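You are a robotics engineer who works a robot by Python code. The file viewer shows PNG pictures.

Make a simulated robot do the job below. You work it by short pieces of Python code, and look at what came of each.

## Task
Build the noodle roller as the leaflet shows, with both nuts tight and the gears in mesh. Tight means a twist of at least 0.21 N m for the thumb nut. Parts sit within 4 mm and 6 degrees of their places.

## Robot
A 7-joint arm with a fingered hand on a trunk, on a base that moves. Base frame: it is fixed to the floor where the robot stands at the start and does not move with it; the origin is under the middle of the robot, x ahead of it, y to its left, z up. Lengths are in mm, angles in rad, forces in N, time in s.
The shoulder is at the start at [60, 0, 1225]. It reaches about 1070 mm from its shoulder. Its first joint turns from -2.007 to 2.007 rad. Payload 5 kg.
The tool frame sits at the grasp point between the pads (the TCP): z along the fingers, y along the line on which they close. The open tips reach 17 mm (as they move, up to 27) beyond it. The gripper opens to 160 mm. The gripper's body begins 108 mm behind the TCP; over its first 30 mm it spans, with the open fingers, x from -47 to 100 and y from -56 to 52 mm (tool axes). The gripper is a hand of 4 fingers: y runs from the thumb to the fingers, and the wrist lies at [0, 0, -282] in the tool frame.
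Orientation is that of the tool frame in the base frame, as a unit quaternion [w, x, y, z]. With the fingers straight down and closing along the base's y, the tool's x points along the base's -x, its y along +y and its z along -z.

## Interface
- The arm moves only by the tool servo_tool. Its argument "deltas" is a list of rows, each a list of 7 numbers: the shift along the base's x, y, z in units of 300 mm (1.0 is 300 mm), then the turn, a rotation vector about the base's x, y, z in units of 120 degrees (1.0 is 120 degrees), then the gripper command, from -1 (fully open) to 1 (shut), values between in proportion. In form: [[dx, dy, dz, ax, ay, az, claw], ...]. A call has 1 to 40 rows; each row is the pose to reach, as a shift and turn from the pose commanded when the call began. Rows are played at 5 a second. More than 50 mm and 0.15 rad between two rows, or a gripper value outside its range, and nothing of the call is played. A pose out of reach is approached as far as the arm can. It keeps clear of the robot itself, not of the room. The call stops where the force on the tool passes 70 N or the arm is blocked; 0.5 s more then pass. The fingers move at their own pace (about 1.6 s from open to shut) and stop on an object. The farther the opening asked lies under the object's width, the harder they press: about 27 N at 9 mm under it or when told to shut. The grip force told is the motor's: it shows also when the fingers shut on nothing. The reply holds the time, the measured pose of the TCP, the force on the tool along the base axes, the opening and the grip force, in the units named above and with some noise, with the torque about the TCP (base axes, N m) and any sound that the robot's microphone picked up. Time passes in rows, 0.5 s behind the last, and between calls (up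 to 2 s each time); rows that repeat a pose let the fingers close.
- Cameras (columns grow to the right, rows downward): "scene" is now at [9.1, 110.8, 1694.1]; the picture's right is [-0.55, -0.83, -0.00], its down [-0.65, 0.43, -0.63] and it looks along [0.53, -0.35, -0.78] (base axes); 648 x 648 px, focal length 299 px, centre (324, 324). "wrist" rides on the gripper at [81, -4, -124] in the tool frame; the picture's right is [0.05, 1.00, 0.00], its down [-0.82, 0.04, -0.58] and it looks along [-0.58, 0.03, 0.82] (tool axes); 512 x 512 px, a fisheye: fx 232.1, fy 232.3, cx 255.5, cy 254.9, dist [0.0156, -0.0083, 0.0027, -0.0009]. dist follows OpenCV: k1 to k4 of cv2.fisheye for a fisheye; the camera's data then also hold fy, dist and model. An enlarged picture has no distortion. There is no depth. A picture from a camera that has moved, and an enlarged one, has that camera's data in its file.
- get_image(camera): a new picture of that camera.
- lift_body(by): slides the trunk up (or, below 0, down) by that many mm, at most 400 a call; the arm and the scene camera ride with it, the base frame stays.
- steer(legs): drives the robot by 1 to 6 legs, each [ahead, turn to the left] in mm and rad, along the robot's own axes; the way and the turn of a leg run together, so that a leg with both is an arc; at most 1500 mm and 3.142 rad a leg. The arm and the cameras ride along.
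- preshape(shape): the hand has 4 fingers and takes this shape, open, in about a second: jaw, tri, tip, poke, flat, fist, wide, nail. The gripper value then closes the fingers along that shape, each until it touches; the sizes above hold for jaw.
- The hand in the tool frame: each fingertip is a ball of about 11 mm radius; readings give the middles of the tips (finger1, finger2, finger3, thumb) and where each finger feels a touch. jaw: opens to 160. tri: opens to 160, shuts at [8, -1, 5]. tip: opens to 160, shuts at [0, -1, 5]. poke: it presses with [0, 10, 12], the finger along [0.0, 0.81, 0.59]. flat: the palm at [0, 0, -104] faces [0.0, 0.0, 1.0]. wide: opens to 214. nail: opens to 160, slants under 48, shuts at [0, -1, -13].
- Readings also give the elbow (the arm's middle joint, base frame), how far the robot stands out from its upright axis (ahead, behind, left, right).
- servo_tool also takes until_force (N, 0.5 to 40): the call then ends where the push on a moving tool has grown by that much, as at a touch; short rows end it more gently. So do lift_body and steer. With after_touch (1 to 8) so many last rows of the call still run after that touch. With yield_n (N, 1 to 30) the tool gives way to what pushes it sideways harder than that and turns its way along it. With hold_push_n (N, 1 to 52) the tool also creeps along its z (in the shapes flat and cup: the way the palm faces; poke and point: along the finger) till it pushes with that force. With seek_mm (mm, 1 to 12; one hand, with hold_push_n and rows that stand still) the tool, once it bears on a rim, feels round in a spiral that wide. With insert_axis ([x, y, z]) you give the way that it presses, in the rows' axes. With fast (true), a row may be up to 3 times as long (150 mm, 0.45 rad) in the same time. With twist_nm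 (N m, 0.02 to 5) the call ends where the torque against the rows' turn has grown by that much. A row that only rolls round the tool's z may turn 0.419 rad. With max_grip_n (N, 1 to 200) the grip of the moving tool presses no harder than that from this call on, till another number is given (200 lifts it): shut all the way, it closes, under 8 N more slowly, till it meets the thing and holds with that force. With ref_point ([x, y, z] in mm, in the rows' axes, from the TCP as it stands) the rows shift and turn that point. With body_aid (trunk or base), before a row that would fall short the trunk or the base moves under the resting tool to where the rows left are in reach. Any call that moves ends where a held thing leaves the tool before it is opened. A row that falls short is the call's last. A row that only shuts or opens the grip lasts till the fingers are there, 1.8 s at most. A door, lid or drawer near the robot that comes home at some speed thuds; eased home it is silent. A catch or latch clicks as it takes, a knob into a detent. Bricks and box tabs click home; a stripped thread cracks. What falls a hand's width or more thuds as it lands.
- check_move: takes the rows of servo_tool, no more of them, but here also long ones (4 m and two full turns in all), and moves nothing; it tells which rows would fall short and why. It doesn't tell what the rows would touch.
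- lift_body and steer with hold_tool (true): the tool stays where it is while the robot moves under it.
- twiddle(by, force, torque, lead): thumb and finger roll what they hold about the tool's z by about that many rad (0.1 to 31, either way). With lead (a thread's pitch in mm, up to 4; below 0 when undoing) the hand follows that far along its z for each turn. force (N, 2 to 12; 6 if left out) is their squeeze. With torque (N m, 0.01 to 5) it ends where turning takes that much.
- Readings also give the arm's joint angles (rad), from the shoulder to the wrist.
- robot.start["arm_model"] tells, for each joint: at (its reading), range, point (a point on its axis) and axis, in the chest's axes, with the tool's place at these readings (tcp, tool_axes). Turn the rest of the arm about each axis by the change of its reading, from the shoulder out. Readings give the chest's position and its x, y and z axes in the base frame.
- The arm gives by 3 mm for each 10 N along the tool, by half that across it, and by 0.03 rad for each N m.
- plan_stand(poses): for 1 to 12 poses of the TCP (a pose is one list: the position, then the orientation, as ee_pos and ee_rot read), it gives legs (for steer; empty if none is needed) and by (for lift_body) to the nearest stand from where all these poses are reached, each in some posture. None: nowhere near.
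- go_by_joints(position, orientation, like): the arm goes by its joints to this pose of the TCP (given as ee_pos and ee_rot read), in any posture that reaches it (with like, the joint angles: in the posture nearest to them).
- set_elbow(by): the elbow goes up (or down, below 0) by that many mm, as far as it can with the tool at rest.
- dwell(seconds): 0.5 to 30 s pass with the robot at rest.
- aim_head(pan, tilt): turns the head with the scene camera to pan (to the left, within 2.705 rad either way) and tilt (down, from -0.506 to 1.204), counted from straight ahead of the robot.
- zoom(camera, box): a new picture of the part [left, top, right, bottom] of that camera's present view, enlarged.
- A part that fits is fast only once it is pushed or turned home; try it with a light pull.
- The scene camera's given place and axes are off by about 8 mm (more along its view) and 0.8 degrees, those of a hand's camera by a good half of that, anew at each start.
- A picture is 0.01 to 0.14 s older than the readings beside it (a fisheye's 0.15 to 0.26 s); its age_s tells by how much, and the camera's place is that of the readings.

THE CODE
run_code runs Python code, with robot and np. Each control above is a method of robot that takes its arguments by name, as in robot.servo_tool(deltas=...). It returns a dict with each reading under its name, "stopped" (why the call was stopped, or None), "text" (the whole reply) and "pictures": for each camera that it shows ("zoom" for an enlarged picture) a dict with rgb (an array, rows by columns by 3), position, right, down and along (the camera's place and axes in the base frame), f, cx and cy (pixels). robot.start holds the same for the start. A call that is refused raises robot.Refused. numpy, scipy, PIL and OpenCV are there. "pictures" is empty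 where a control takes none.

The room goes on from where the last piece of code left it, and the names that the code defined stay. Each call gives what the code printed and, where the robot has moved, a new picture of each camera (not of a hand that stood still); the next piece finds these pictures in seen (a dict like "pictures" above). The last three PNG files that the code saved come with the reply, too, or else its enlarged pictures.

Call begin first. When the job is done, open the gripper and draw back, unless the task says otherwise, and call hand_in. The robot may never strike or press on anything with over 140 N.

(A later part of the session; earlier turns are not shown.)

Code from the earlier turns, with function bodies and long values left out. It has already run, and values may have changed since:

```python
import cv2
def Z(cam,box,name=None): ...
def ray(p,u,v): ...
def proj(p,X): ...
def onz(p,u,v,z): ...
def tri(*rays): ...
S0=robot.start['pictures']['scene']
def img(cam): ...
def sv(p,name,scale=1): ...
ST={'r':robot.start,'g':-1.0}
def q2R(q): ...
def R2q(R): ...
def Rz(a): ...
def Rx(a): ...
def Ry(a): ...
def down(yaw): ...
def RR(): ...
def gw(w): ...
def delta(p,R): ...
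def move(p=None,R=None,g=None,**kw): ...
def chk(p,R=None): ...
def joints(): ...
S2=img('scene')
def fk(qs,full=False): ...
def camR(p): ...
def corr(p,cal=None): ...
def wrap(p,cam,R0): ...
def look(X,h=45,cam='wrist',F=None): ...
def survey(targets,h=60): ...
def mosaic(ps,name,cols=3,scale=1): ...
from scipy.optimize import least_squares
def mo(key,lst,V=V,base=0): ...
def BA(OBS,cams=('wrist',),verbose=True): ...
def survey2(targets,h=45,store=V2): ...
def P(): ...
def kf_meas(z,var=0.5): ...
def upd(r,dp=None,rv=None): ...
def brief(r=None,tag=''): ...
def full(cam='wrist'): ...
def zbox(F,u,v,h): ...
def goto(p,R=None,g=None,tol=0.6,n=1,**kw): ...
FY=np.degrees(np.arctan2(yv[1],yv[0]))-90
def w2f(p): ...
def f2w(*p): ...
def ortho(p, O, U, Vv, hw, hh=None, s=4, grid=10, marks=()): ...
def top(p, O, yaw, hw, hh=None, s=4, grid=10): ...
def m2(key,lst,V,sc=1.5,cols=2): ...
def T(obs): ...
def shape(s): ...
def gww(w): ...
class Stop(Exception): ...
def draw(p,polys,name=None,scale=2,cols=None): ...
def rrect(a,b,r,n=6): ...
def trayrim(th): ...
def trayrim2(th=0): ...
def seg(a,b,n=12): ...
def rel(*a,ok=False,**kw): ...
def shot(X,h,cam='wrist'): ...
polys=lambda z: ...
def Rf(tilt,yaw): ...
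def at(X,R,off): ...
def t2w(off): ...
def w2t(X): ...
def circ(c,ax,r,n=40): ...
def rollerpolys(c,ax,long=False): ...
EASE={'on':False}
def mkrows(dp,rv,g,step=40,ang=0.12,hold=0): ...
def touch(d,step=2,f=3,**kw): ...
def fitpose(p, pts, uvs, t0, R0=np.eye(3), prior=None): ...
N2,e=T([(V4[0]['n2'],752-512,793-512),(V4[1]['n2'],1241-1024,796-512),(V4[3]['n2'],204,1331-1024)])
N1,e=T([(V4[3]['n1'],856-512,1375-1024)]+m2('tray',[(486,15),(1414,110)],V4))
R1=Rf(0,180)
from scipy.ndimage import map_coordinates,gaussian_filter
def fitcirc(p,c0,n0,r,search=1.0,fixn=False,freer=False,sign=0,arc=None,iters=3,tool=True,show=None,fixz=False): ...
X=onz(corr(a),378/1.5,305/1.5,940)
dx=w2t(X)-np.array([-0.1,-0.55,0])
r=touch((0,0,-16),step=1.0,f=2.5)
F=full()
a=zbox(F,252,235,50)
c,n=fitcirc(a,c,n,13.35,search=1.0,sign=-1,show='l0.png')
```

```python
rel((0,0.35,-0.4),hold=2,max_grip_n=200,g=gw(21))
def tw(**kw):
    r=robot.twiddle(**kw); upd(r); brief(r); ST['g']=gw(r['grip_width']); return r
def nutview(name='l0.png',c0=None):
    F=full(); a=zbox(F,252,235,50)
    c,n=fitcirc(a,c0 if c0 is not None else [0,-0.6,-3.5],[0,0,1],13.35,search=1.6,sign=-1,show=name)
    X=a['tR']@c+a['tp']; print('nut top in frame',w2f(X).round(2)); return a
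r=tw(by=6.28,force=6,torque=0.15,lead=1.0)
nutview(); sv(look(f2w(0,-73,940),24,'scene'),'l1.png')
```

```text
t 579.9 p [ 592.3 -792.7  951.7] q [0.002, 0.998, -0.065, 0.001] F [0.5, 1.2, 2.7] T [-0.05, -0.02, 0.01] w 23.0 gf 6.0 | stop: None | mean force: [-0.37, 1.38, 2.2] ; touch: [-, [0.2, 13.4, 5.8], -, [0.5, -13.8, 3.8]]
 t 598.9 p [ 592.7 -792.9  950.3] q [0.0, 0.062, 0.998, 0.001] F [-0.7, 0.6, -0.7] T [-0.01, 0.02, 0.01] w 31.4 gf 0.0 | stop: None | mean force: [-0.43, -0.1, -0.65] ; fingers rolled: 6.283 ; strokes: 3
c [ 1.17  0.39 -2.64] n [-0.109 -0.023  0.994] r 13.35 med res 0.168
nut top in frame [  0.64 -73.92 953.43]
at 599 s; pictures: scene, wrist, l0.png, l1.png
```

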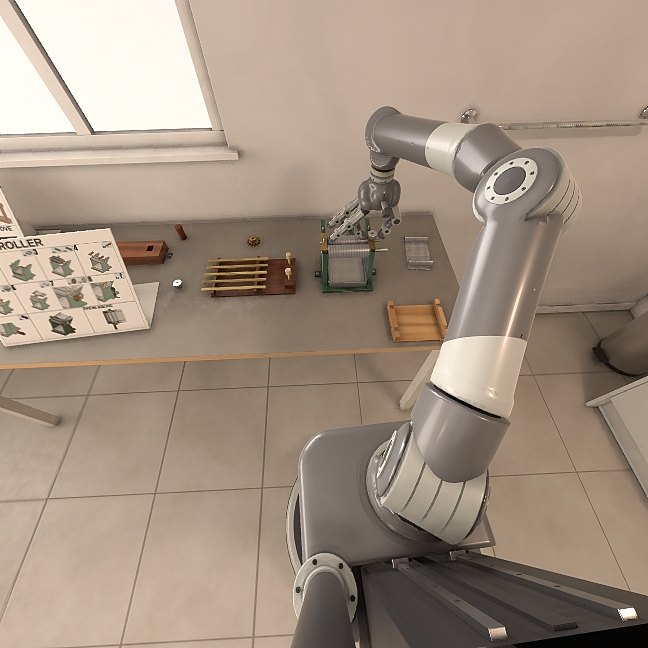

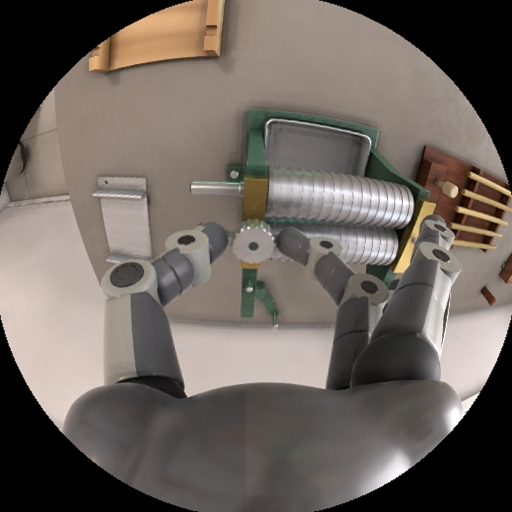

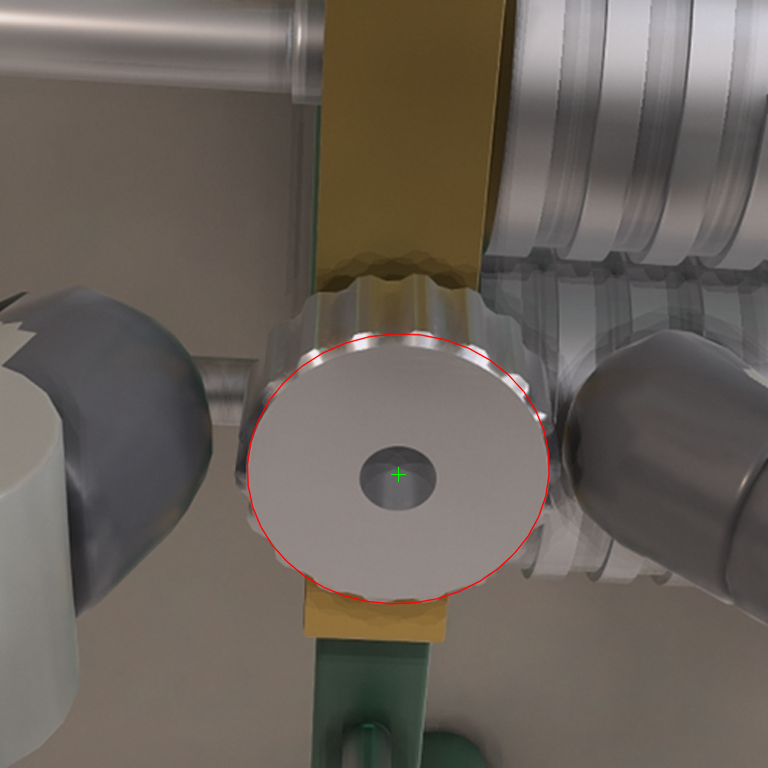

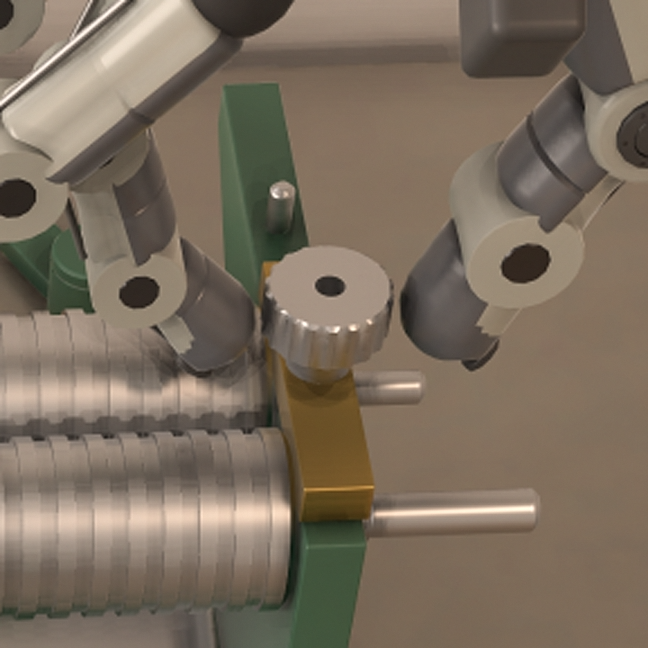

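```python
def holefit(zt,name=None):
    upd(robot.dwell(seconds=0.5)); F=full(); a=zbox(F,252,238,45)
    g=gaussian_filter(a['rgb'].astype(float).mean(2),1.5)
    X0=a['tR']@np.array([0,-0.5,0])+a['tp']; X0[2]=zt; u,v=proj(a,X0)
    yy,xx=np.mgrid[:512,:512]; rr=np.hypot(xx-u,yy-v)
    face=np.median(g[(rr>45)&(rr<70)]); hole=np.percentile(g[rr<40],10)
    m=((g<hole+0.6*(face-hole))&(rr<50)).astype(np.uint8)
    nlab,lab,st,cen=cv2.connectedComponentsWithStats(m); k=1+np.argmax(st[1:,4])
    hull=cv2.convexHull(np.argwhere(lab==k)[:,::-1].astype(np.int32)); M=cv2.moments(hull); uv=(M['m10']/M['m00'],M['m01']/M['m00'])
    if name: draw(a,[onz(a,*uv,zt)],name,scale=1.3)
    return (a,*uv)
h0=holefit(955.5); joints()
def spin(deg,dz=0,axis=None,ang=0.13,**kw):
    # turn about a vertical axis through the given world point
    e=EASE['on'];EASE['on']=False
    try:
        rv=np.array([0,0,np.radians(deg)]); d=np.zeros(3) if axis is None else np.array([axis[0]-P()[0],axis[1]-P()[1],0])
        n=int(np.ceil(abs(rv[2])/ang)); g=kw.pop('g',ST['g']); ST['g']=g
        rows=[]
        for i in range(1,n+1):
            t=i/n; dp=d-Rz(deg*t)@d+[0,0,dz*t]; rows.append([*(dp/300),*(rv*t/np.radians(120)),g])
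        rows=[[float(x) for x in r] for r in rows+[rows[-1]]]
        r=robot.servo_tool(deltas=rows,**kw); upd(r,dp,rv*0.15)
    finally: EASE['on']=e
    if 'out of reach' in r['text']: brief(r); raise Stop('reach')
    return r
rel((0,0,3),g=gw(40),hold=1)
r=spin(175); brief(r); joints()
h1=holefit(955.5,'l0.png')
X,e=T([h0,h1]); print(w2f(X),e,w2t(X))
```

```text
J [0.588, 0.955, 0.897, 1.229, 2.859, -1.522, 2.358] elbow [210.9, -852.7, 1316.3] trunk [-723.0, 267.0] xy [-128.5, -670.8, -0.068] out [795.0, 302.0, 345.0, 345.0]
 t 600.0 p [ 592.9 -793.8  953.9] q [0.0, 0.062, 0.998, 0.001] F [0.1, -0.2, -0.2] T [0.01, -0.01, 0.02] w 38.5 gf 0.1 | stop: None | 
 t 605.2 p [ 592.9 -793.6  954.2] q [-0.001, 0.995, -0.104, 0.0] F [-0.2, -0.8, -0.1] T [-0.04, 0.01, -0.02] w 39.0 gf 0.1 | stop: None | 
J [0.737, 1.456, 1.716, 1.23, 2.393, -2.168, -0.164] elbow [225.2, -924.7, 1165.6] trunk [-723.0, 267.0] xy [-128.5, -670.8, -0.068] out [835.0, 302.0, 345.0, 345.0]
[  0.866 -73.113 953.66 ] [0.9, 0.9] [-0.737 -0.613  0.031]
at 606 s; pictures: scene, wrist, l0.png
```

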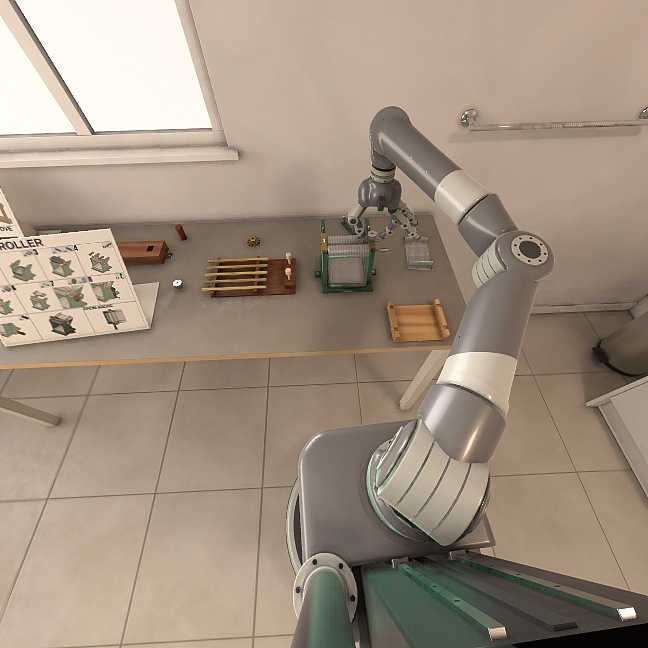

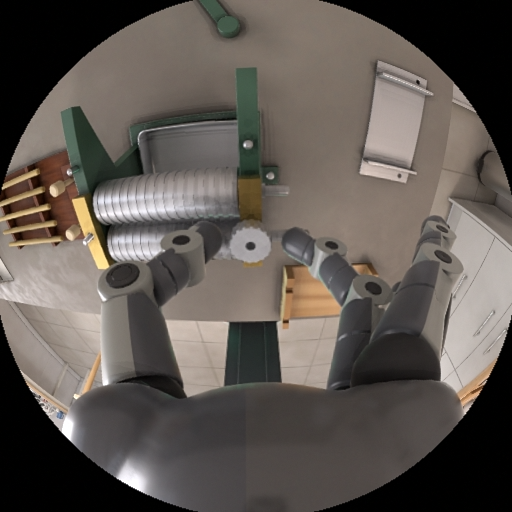

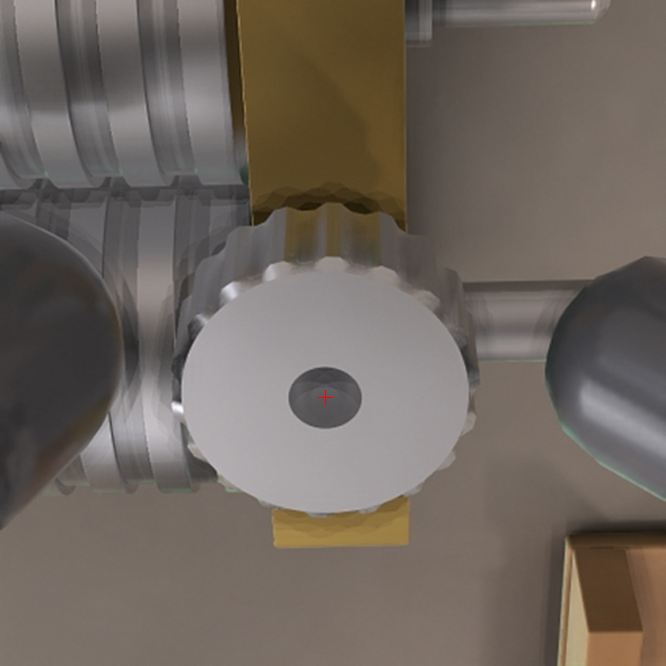

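```python
rel(Rz(FY)@[-0.7,0.7,-1.3],hold=1,q=True)
def yaw(): 
    x=RR()[:,0]; return (np.degrees(np.arctan2(-x[1],-x[0]))-FY+90)%360-90
def stroke(y0=180,y1=3,tw=0.12,zmin=950.0,w=17,ang=0.12):
    if abs(yaw()-y0)>3:
        rel(g=gw(38),hold=1,q=True)
        r=spin(y0-yaw())
        if r['stopped']: brief(r); raise Stop('back')
    if ST['r']['elbow'][2]<1150: upd(robot.set_elbow(by=120))
    r=rel(g=gw(w),hold=3,q=True); f0=r['ft_force']; gf=r['gripper_force']; wd=r['grip_width']
    r=spin(y1-yaw(),dz=-0.5 if P()[2]>zmin else 0,twist_nm=tw,ang=ang)
    print('stroke: F0',f0,'gf',gf,'w',wd,'-> yaw',round(yaw()),'z',P()[2].round(1),'F',r['ft_force'],'T',r['torque'],'elb',r['elbow'][2],r['stopped'])
    return r
for i in range(4):
    r=stroke(y0=177)
    if r['stopped']: break
brief()
sv(look(f2w(0,-73,940),24,'scene'),'l1.png')
```

```text
stroke: F0 [0.2, -0.9, 0.0] gf 24.2 w 24.6 -> yaw 3 z 952.2 F [0.0, 0.4, 0.3] T [0.01, 0.01, 0.04] elb 1293.9 None
stroke: F0 [0.2, -0.1, -0.6] gf 25.3 w 25.3 -> yaw 3 z 951.2 F [-0.9, -0.2, 0.5] T [0.05, -0.01, 0.02] elb 1295.5 None
stroke: F0 [-2.2, -2.0, 0.0] gf 17.7 w 22.4 -> yaw 3 z 950.5 F [-0.5, 0.4, 0.2] T [0.04, -0.05, 0.03] elb 1293.9 None
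stroke: F0 [-0.3, 2.4, 0.2] gf 16.6 w 22.6 -> yaw 3 z 949.4 F [-1.4, -0.5, -0.2] T [0.04, 0.02, 0.03] elb 1293.7 None
 t 658.1 p [ 591.5 -792.1  949.4] q [-0.002, 0.041, 0.999, -0.001] F [-1.4, -0.5, -0.2] T [0.04, 0.02, 0.03] w 22.2 gf 16.3 | stop: None | touch: [-, [-1.2, 13.8, 6.4], -, [2.1, -13.2, 4.2]]
at 658 s; pictures: scene, wrist, l1.png
```

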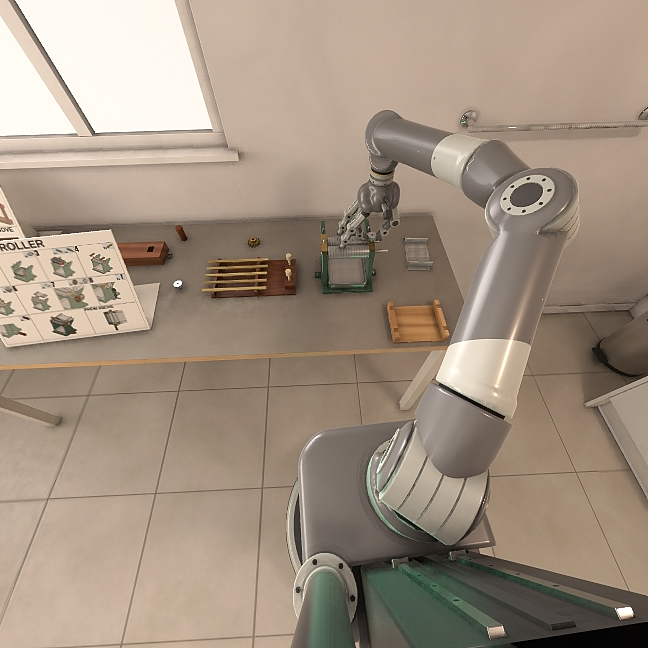

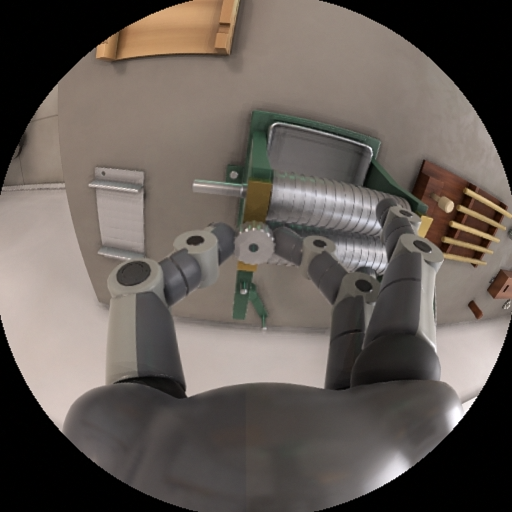

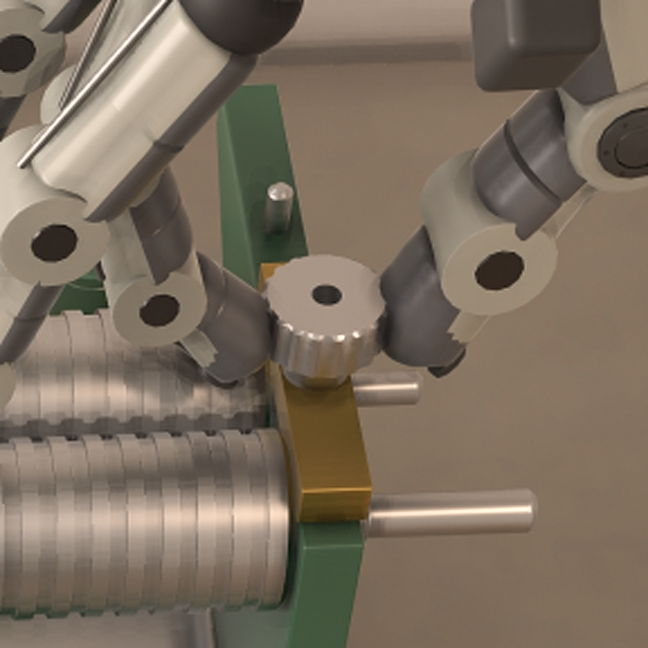

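```python
for i in range(8):
    r=stroke(y0=177,zmin=949.6,w=15)
    if r['stopped']: break
brief()
upd(robot.dwell(seconds=1)); brief()
sv(look(f2w(0,-73,940),24,'scene'),'l1.png')
```

```text
stroke: F0 [0.1, 0.1, -0.3] gf 26.5 w 25.8 -> yaw 3 z 949.7 F [-3.8, 1.9, -0.6] T [0.09, 0.01, 0.02] elb 1293.5 None
stroke: F0 [-2.0, 1.8, -1.3] gf 25.3 w 23.2 -> yaw 3 z 949.0 F [-1.0, 2.9, -0.6] T [0.05, -0.02, 0.02] elb 1298.8 None
stroke: F0 [-1.5, -0.1, -0.7] gf 23.0 w 22.6 -> yaw 90 z 948.9 F [-0.3, 0.0, -0.4] T [0.03, 0.04, 0.07] elb 1230.2 stopped in row 14: the torque grew by the amount asked; the commanded pose is now the measured one
 t 701.6 p [ 591.5 -792.9  948.9] q [-0.001, -0.657, 0.754, 0.001] F [-0.3, 0.0, -0.4] T [0.03, 0.04, 0.07] w 22.6 gf 22.2 | stop: stopped in row 14: the torque grew by the amount asked; the commanded pose is now the measured one | touch: [-, [-2.2, 12.8, 6.1], -, [2.3, -13.9, 3.3]] ; stopped in row 14: the torque grew by the amount asked; the commanded pose is now the measured one
 t 702.6 p [ 591.5 -792.9  948.8] q [-0.001, -0.657, 0.754, 0.001] F [-0.5, -0.6, -0.2] T [0.0, 0.01, 0.12] w 22.5 gf 23.0 | stop: None | mean force: [-1.26, -0.01, -0.01] ; touch: [-, [-1.9, 12.7, 6.7], -, [2.5, -13.7, 3.0]]
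at 703 s; pictures: scene, wrist, l1.png
```

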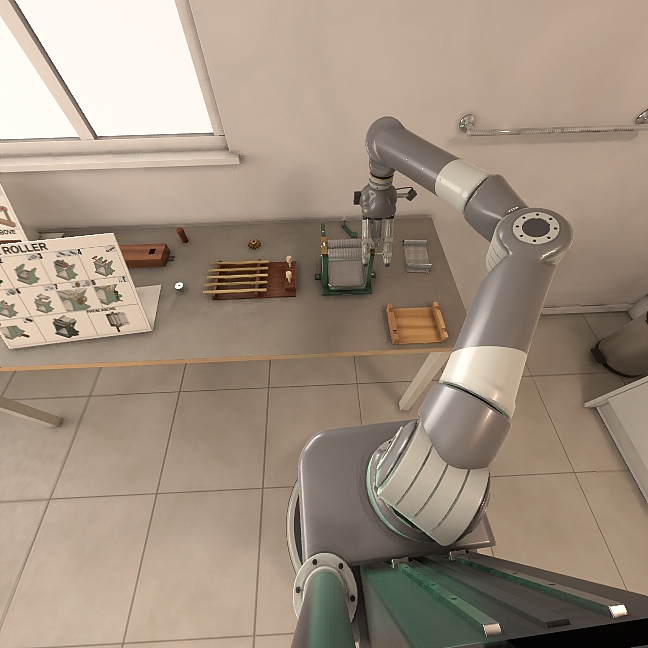

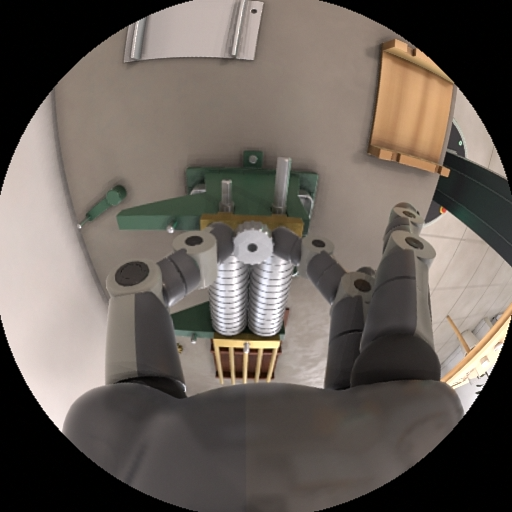

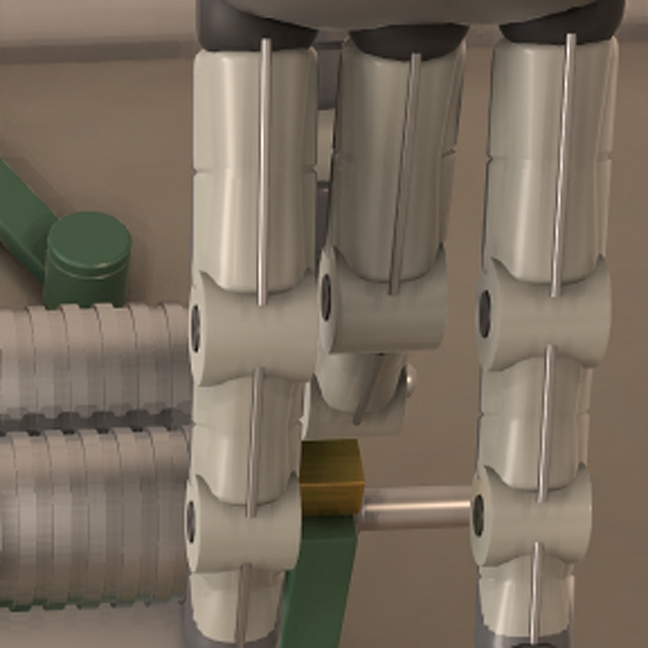

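```python
def torq(n=5):
    Ts=[];Fs=[]
    for i in range(n):
        r=upd(robot.dwell(seconds=0.5)); Ts.append(r['torque']);Fs.append(r['ft_force'])
    return np.mean(Ts,0),np.mean(Fs,0)
def touchline(): return [l for l in ST['r']['text'].split('\n') if l.startswith('touch') or 'sound' in l]
def tighten(goal=0.30,step=4,n=14):
    rel(g=gw(8),hold=2,q=True)
    for i in range(n):
        r=spin(-step,ang=0.02,twist_nm=0.2)
        Tm,Fm=torq(); print(round(yaw(),1),'T',Tm.round(3),'F',Fm.round(1),'gf',ST['r']['gripper_force'],r['stopped'],touchline(),[l for l in r['text'].split('\n') if 'sound' in l])
        if Tm[2]>goal: return True
    return False
tighten(0.29)
```

```text
85.7 T [-0.012  0.04   0.24 ] F [ 0.3 -0.2  2.4] gf 27.2 None ['touch: [-, [-2.1, 14.6, 5.5], -, [2.1, -14.1, 3.1]]'] []
82.1 T [-0.004  0.062  0.222] F [0.  0.  1.3] gf 26.7 None ['touch: [-, [-2.7, 14.2, 6.7], -, [2.7, -13.6, 2.7]]'] []
78.0 T [0.006 0.052 0.26 ] F [-0.1 -0.2  0.3] gf 27.2 None ['touch: [-, [-1.3, 14.6, 5.9], -, [2.6, -14.2, 3.5]]'] []
74.1 T [-0.006  0.05   0.262] F [ 2.4 -0.3  0.3] gf 27.0 None ['touch: [-, [-2.0, 13.8, 6.1], -, [0.7, -13.9, 2.6]]'] []
69.9 T [0.008 0.054 0.284] F [ 0.3 -0.1  2.6] gf 26.8 None ['touch: [-, [-2.4, 14.1, 6.7], -, [1.4, -13.7, 2.9]]'] []
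66.1 T [0.018 0.072 0.29 ] F [-0.  -0.4  2.9] gf 26.7 None ['touch: [-, [-1.9, 13.8, 5.0], -, [0.5, -13.9, 3.0]]'] []
at 726 s; pictures: scene, wrist
```

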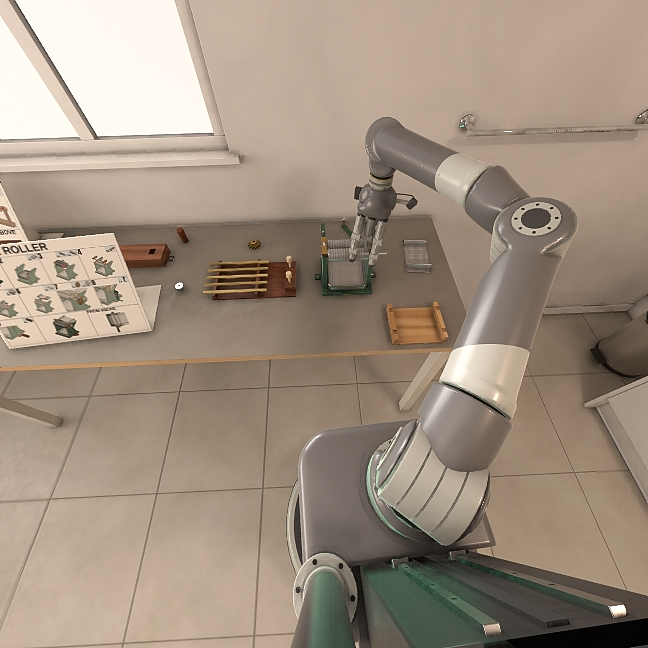

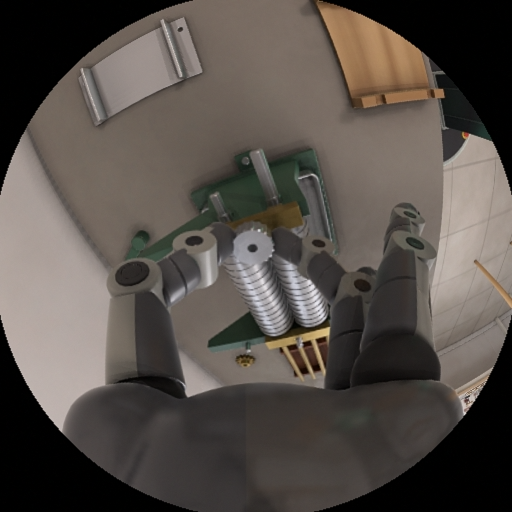

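```python
rel(g=gw(40),hold=3)
print(torq(8))
rel((0,0,50),step=10,until_force=4)
goto(f2w(-60,-73,1020),Rf(0,120),n=0)
upd(robot.set_elbow(by=100))
goto(f2w(-130,-73,935),Rf(55,180),g=-1,ang=0.1); joints()
a=shot(f2w(0,-73,935),42); sv(a,'l0.png',2)
```

```text
t 728.3 p [ 590.7 -792.7  948.4] q [-0.001, -0.484, 0.875, -0.001] F [-0.1, 0.1, 0.3] T [0.0, -0.01, -0.02] w 41.1 gf 0.1 | stop: None | mean force: [-0.08, -0.07, 1.03]
(array([-0.003, -0.004,  0.   ]), array([ 0.05 ,  0.075, -0.212]))
 t 735.0 p [ 591.9 -792.8  996.8] q [-0.001, -0.484, 0.875, -0.001] F [0.7, 0.1, 1.3] T [0.0, 0.01, 0.02] w 41.5 gf 0.0 | stop: None | 
 t 738.0 p [ 531.7 -784.2 1021. ] q [0.001, 0.832, -0.555, 0.0] F [0.1, -0.6, 0.4] T [0.03, -0.03, 0.02] w 41.5 gf 0.1 | stop: None | 
 t 744.6 p [ 462.1 -774.8  935.3] q [0.034, 0.886, -0.06, 0.459] F [0.7, 0.6, -0.6] T [-0.02, 0.0, -0.02] w 159.7 gf 0.0 | stop: None | 
J [1.33, 1.049, 1.276, 2.525, 0.775, -1.098, 0.62] elbow [28.4, -1002.7, 1312.9] trunk [-738.0, 252.0] xy [-128.5, -670.8, -0.068] out [625.0, 302.0, 345.0, 409.0]
at 745 s; pictures: scene, wrist, l0.png
```

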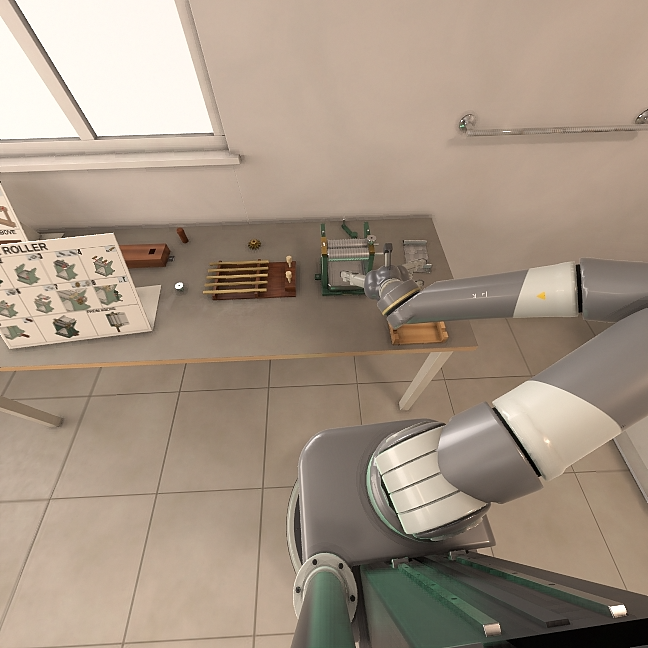

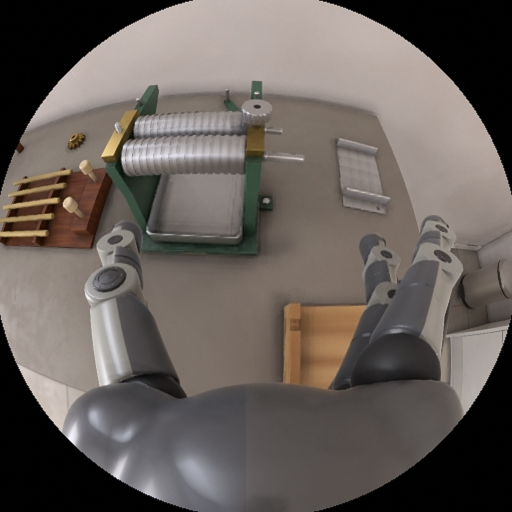

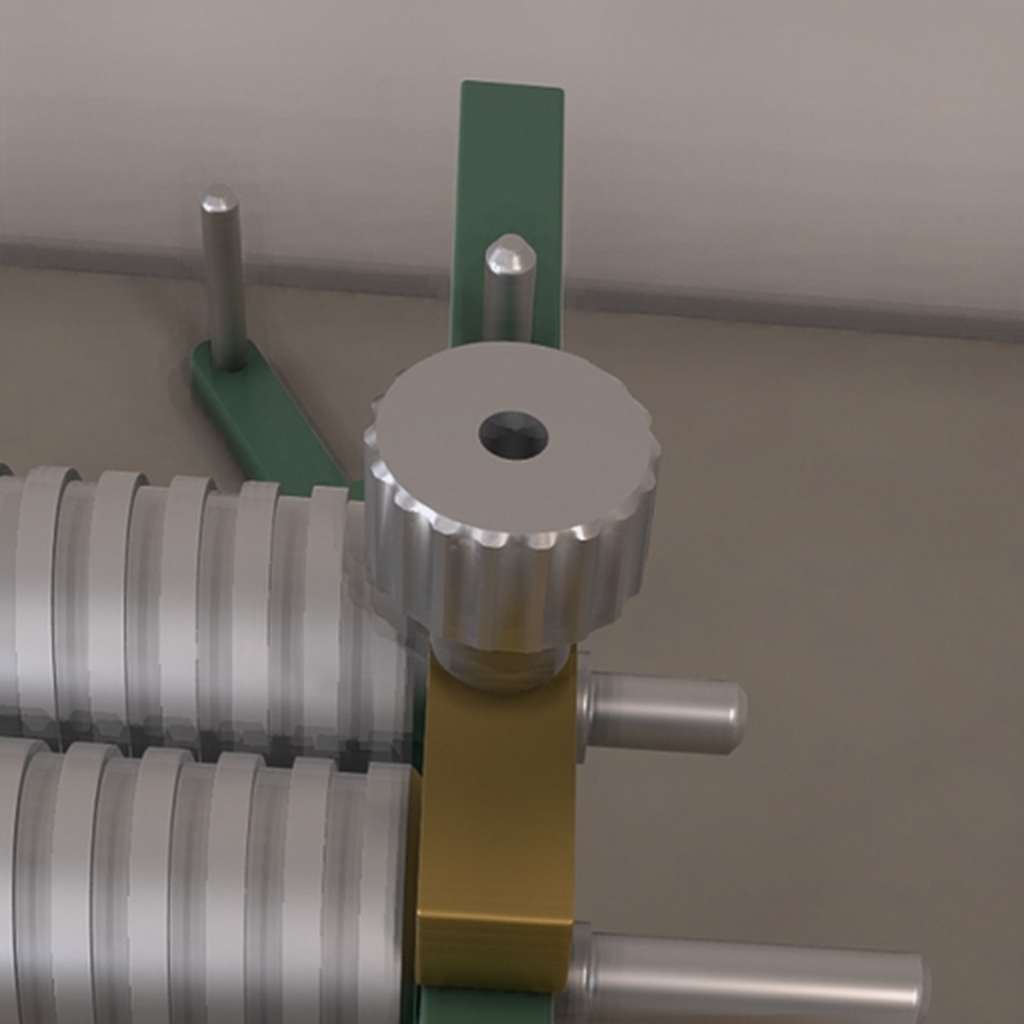

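```python
def onplane(p,u,v,O,n):
    o,d=ray(corr(p),u,v); return o+d*((np.array(O)-o)@n)/(d@n)
ex=Rz(FY)@np.array([1.,0,0]); ey=Rz(FY)@np.array([0,1.,0]); ez=np.array([0,0,1.])
print('neck bottom',w2f(onplane(a,250,346,f2w(-7.5,0,0),ex)),'cap top edge',w2f(onplane(a,248,458,f2w(-37.7,0,0),ex)),'nut top',w2f(onplane(a,256.5,217.5,f2w(0,0,0),ex)))
print('arm end',w2f(onplane(a,256,42,f2w(0,-73,0),ey)))
S3=full('scene')
print('leaf top R',tri(ray(S0,261,301),ray(S2,406,333),ray(S3,113,234)))
print('leaf top L',tri(ray(S0,107,367),ray(S2,263,332)))
print('handle top',tri(ray(S0,257,291),ray(S2,400,321),ray(S3,180,229)))
print('brass',tri(ray(S0,322,283),ray(S2,467,340),ray(S3,254,242)))
print('carriage',onz(S3,308,437,1000),onz(S3,490,440,1000))
goto(f2w(-120,-60,1040),Rf(30,180),n=0); goto(f2w(-100,0,1060),Rf(0,150),n=0); joints()
print(robot.plan_stand(poses=[[646,-151,800]+R2q(down(90)),list(f2w(0,73,950))+R2q(Rf(0,0)),list(f2w(0,73,950))+R2q(Rf(0,160))])['text'])
```

```text
neck bottom [ -7.5   -72.317 928.578] cap top edge [-37.7   -72.456 928.347] nut top [  0.    -72.165 949.998]
arm end [145.144 -73.    901.911]
leaf top R (array([ 615.862,  -75.274, 1053.374]), [6.6, 7.7, 5.2])
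leaf top L (array([ 521.213,  306.567, 1162.988]), [1.3, 1.3])
handle top (array([ 875.64 , -143.754,  843.777]), [4.9, 5.0, 2.1])
brass (array([ 807.272, -407.638,  803.511]), [1.6, 3.5, 3.5])
carriage [  24.358 -513.714 1000.   ] [ -38.22  -849.629 1000.   ]
 t 746.7 p [ 474.6 -763.9 1040.6] q [0.014, 0.963, -0.063, 0.262] F [-0.2, -0.1, -1.2] T [0.01, -0.01, -0.03] w 159.7 gf 0.1 | stop: None | 
 t 749.3 p [ 503.4 -707.6 1060.2] q [0.0, 0.947, -0.321, -0.002] F [-0.3, -0.4, 0.3] T [-0.03, 0.0, 0.01] w 159.7 gf 0.0 | stop: None | 
J [0.798, 0.806, 1.285, 1.553, 2.859, -1.653, 0.072] elbow [143.4, -869.5, 1386.9] trunk [-738.0, 252.0] xy [-128.5, -670.8, -0.068] out [731.0, 302.0, 345.0, 345.0]
legs: [[0.0, 0.588], [270.4, 0.0], [0.0, -0.588]]
by: 0.0
at 749 s; pictures: scene, wrist
```

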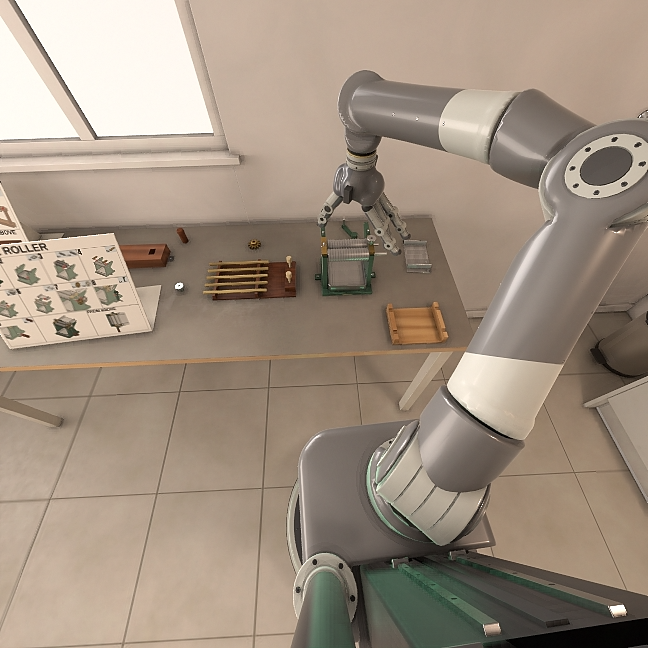

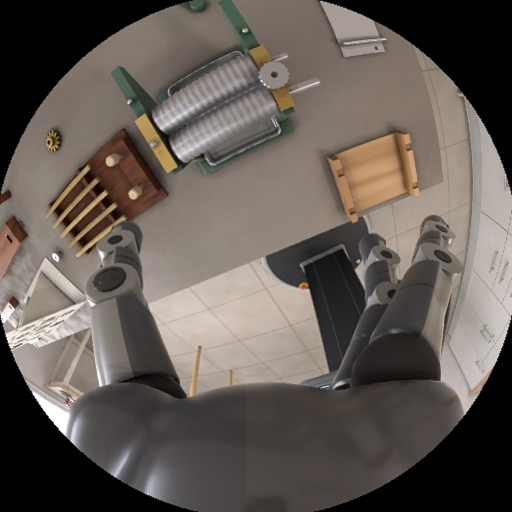

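```python
goto([310,-700,1080],Rf(0,120),n=0); joints()
r=upd(robot.steer(legs=[[0,0.70],[230,0],[0,-0.70]])); brief(); joints()
R1=down(92)
chk(N1+[-30,-60,200],R1); chk(N1,R1)
goto(N1+[-20,-100,200],R1,g=gw(46),n=0); upd(robot.set_elbow(by=100)); joints()
b=shot(N1,42)
sv(top(b,N1,0,25,25,s=12,grid=5),'l0.png')
```

```text
t 751.3 p [ 310.1 -698.8 1081.1] q [-0.001, 0.833, -0.554, 0.002] F [-0.1, 0.3, -0.2] T [-0.02, -0.04, 0.02] w 159.7 gf 0.0 | stop: None | 
J [1.374, 0.841, 1.897, 2.133, 2.861, -1.7, 0.874] elbow [3.9, -945.9, 1396.9] trunk [-738.0, 252.0] xy [-128.5, -670.8, -0.068] out [543.0, 302.0, 345.0, 354.0]
 t 756.9 p [ 490.8 -556.3 1081.7] q [0.0, 0.833, -0.553, 0.0] F [0.1, 0.1, 0.2] T [0.0, 0.02, 0.02] w 159.7 gf 0.1 | stop: None | 
J [1.372, 0.836, 1.892, 2.129, 2.864, -1.696, 0.876] elbow [185.2, -804.4, 1396.1] trunk [-737.0, 253.0] xy [51.5, -533.7, -0.058] out [544.0, 302.0, 345.0, 353.0]
chk every row is in reach
fingertips at the last pose, as now bent (base frame): [[494.0, -246.0, 1013.0], [525.0, -215.0, 992.0], [493.0, -186.0, 1010.0], [709.0, -208.0, 994.0]]
chk every row is in reach
fingertips at the last pose, as now bent (base frame): [[524.0, -186.0, 813.0], [555.0, -155.0, 792.0], [523.0, -126.0, 810.0], [739.0, -148.0, 794.0]]
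 t 759.9 p [ 626.3 -253.7  997. ] q [0.001, 0.719, -0.695, -0.001] F [0.6, 0.7, -0.5] T [0.0, -0.01, 0.01] w 46.9 gf 0.1 | stop: None | 
J [0.126, 0.773, 1.035, 1.573, 2.854, -1.428, 1.36] elbow [395.0, -553.3, 1393.3] trunk [-737.0, 253.0] xy [51.5, -533.7, -0.056] out [645.0, 302.0, 365.0, 345.0]
at 761 s; pictures: scene, wrist, l0.png
```

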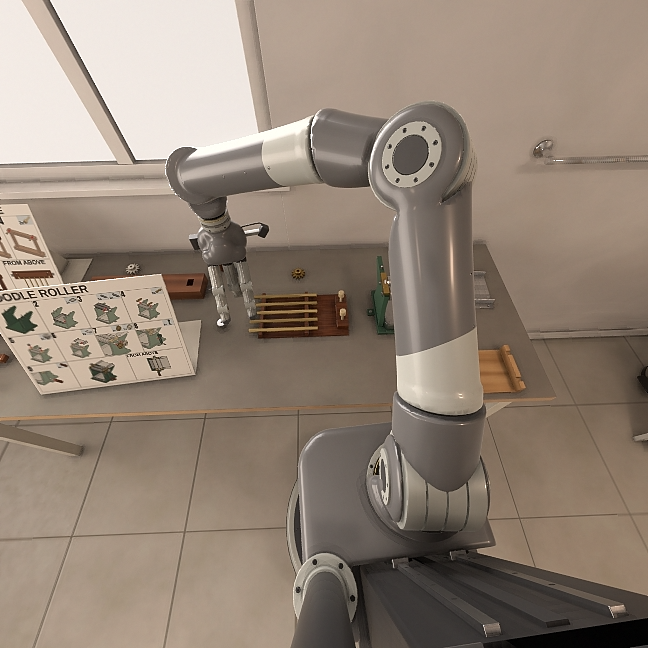

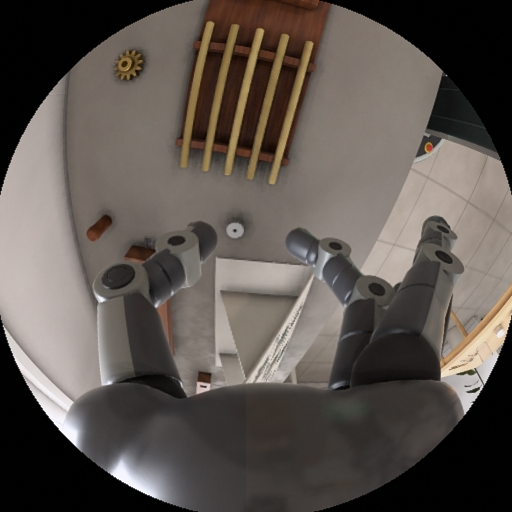

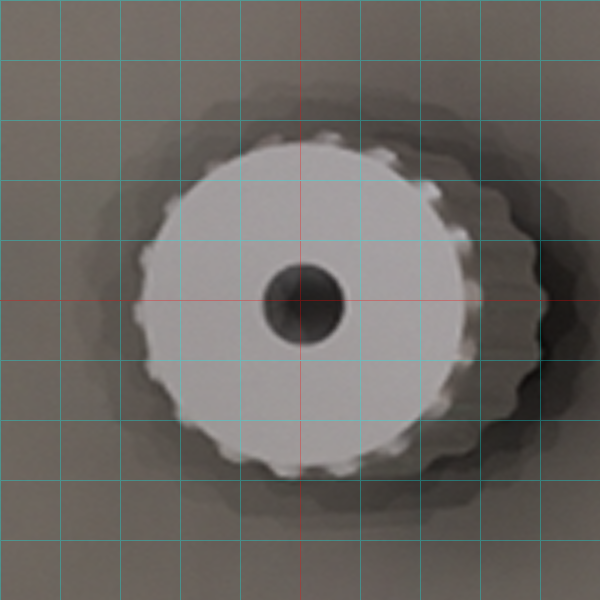

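```python
N1=np.array([645.9,-151.4,801.0])
goto(N1+[0,-45,75],R1,step=20,until_force=4,n=0)
goto(at(N1,R1,[0,-1.2,45]),R1,step=10,until_force=3); joints()
b=shot(N1,45)
sv(top(b,N1,2,25,25,s=12,grid=5),'l0.png'); print(w2t(N1))
sv(look([630,-120,1020],70,'scene'),'l1.png',1.3)
```

```text
t 767.2 p [ 644.8 -193.6  877.6] q [0.001, 0.719, -0.695, -0.001] F [0.0, 0.1, -0.1] T [0.0, -0.02, 0.0] w 46.9 gf 0.0 | stop: None | 
 t 770.7 p [ 645.  -151.6  846.3] q [-0.002, 0.719, -0.695, 0.003] F [-0.7, -0.6, -0.5] T [0.01, -0.02, 0.03] w 46.9 gf 0.0 | stop: None | 
J [-0.133, 1.14, 0.972, 1.356, 2.548, -1.354, 1.513] elbow [469.4, -474.1, 1269.9] trunk [-737.0, 253.0] xy [51.5, -533.7, -0.056] out [659.0, 302.0, 467.0, 345.0]
[-0.531 -0.222 44.949]
at 771 s; pictures: scene, wrist, l0.png, l1.png
```

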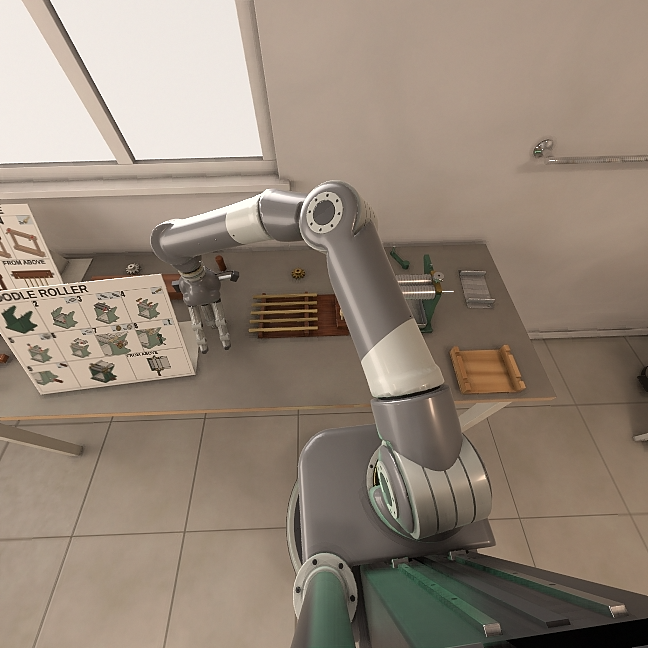

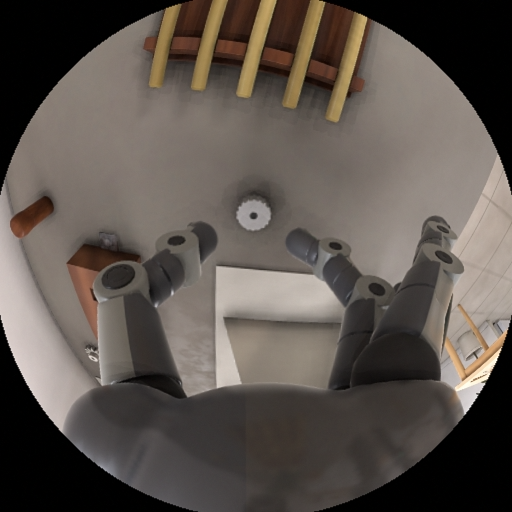

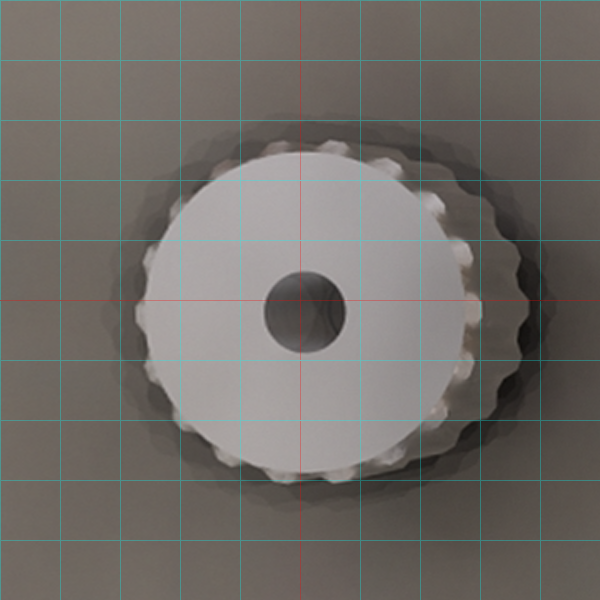

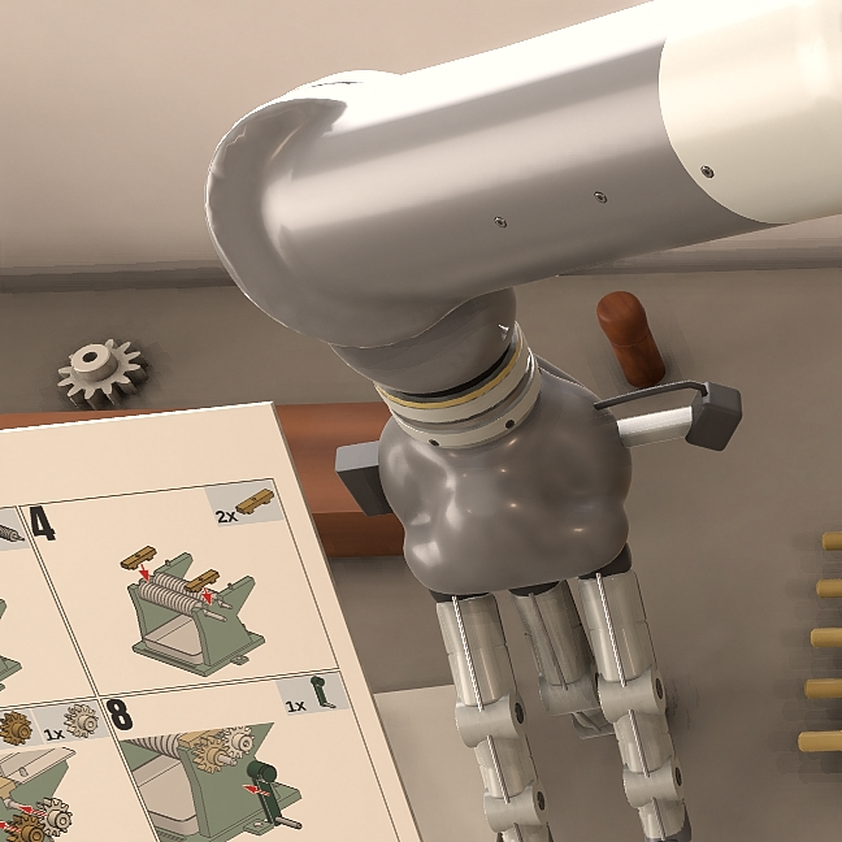

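```python
rel(RR()@[-0.1,1.8,0]+[0,0,-37],step=8,until_force=3)
r=touch((0,0,-13),step=1.5,f=2.5)
rel((0,0,1.6),hold=1)
r=rel(g=gw(31),hold=1,ok=True); r=rel(g=gw(19),hold=4,max_grip_n=10); print(r['fingertips'])
r=rel((0,0,20),step=5,hold=2); print(r['fingertips'])
F=full(); a=zbox(F,252,238,50)
c,n=fitcirc(a,[0,-0.5,-2.5],[0,0,1],13.35,search=1.5,sign=-1,show='l0.png')
rel((0,0,30),step=10,until_force=3)
rel((0,-45,30),step=15,until_force=3)
goto([620,-240,1020],R1,n=0,step=30)
goto(f2w(-20,73,1020),Rf(0,160),n=0,step=30); upd(robot.set_elbow(by=100))
goto(f2w(0,73,985),Rf(0,160),step=20); joints()
upd(robot.dwell(seconds=0.5));F=full(); a=zbox(F,252,228,50)
c,n=fitcirc(a,c,n,13.35,search=1.0,sign=-1,show='l1.png')
```

```text
t 773.3 p [ 643.9 -151.3  809.3] q [-0.002, 0.719, -0.695, 0.003] F [0.1, -0.2, 0.6] T [0.0, 0.01, -0.03] w 46.9 gf 0.0 | stop: None | 
 t 775.8 p [ 641.1 -151.2  798.4] q [-0.002, 0.719, -0.695, 0.003] F [-0.4, -1.3, 2.3] T [-0.01, 0.09, -0.01] w 45.8 gf 0.0 | stop: stopped in row 9: the force on the tool changed by as much as was asked; the commanded pose now lies on the row's line, as far along as the tool got | touch: [-, [-1.0, 31.7, 19.4], -, -] ; stopped in row 9: the force on the tool changed by as much as was asked; the commanded pose now lies on the row's line, as far along as the tool got
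 t 776.3 p [ 641.2 -151.1  799.4] q [-0.002, 0.719, -0.695, 0.003] F [-0.2, 0.4, -0.3] T [-0.01, -0.02, -0.01] w 46.3 gf 0.1 | stop: None | 
 t 777.6 p [ 641.7 -151.1  799.5] q [-0.002, 0.719, -0.695, 0.003] F [0.0, -0.1, 0.6] T [0.0, 0.01, 0.0] w 30.5 gf 0.0 | stop: None | mean force: [0.11, 0.0, 0.0]
 t 779.5 p [ 642.  -151.   799.4] q [-0.002, 0.719, -0.695, 0.003] F [0.0, 0.9, 0.2] T [0.01, 0.01, -0.02] w 25.5 gf 10.0 | stop: None | mean force: [-0.02, 0.14, 0.1] ; touch: [-, [-0.5, 12.5, 5.0], -, [2.3, -12.9, 3.7]]
[[29.8, 98.6, 3.4], [-0.1, 21.3, 4.6], [-29.8, 95.1, 3.2], [-0.3, -23.9, 3.5]]
 t 781.3 p [ 642.4 -151.   819.8] q [-0.002, 0.719, -0.695, 0.003] F [-0.7, -0.9, 0.3] T [0.0, 0.02, 0.0] w 25.5 gf 10.5 | stop: None | mean force: [-0.13, -0.11, -0.64] ; touch: [-, [-0.8, 12.7, 5.4], -, [2.4, -13.0, 2.6]]
[[29.9, 95.1, 4.0], [-0.1, 21.3, 4.6], [-30.1, 94.1, 5.3], [-0.3, -23.9, 3.5]]
c [ 0.71 -0.44 -3.3 ] n [-0.032  0.002  0.999] r 13.35 med res 0.079
 t 783.1 p [ 642.5 -151.1  849.8] q [-0.002, 0.719, -0.695, 0.003] F [-0.1, -0.5, -0.7] T [-0.01, -0.02, 0.0] w 25.5 gf 9.6 | stop: None | touch: [-, [-0.6, 12.7, 5.0], -, [2.0, -13.2, 2.7]]
 t 785.9 p [ 642.9 -196.   880.1] q [-0.002, 0.719, -0.695, 0.003] F [0.0, -0.6, -0.9] T [0.02, -0.01, 0.0] w 25.5 gf 10.3 | stop: None | touch: [-, [-0.7, 12.7, 5.2], -, [1.1, -13.1, 2.6]]
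 t 788.1 p [ 619.7 -239.8 1020.5] q [-0.001, 0.719, -0.695, 0.001] F [0.5, -0.3, -0.6] T [0.0, -0.04, 0.02] w 23.4 gf 9.6 | stop: None | touch: [-, [-1.2, 14.3, 5.7], -, [1.0, -13.5, 4.1]]
 t 792.6 p [ 591.2 -646.4 1020.3] q [0.002, 0.972, -0.237, -0.003] F [-0.2, 0.3, -0.4] T [0.03, 0.0, 0.02] w 23.0 gf 10.0 | stop: None | touch: [-, [-0.5, 13.4, 5.8], -, [1.3, -12.7, 4.4]]
 t 795.6 p [ 610.2 -647.4  985.5] q [-0.002, 0.971, -0.238, 0.0] F [-1.0, 0.5, -0.9] T [0.0, 0.02, 0.02] w 23.0 gf 10.1 | stop: None | touch: [-, [-0.1, 12.9, 5.7], -, [1.0, -12.5, 3.8]]
J [1.147, 0.958, 1.457, 1.864, 2.604, -1.56, -0.086] elbow [260.8, -820.1, 1345.5] trunk [-737.0, 253.0] xy [51.5, -533.7, -0.056] out [667.0, 302.0, 345.0, 364.0]
c [ 0.9   0.05 -2.57] n [-0.036 -0.023  0.999] r 13.35 med res 0.048
at 796 s; pictures: scene, wrist, l0.png, l1.png
```

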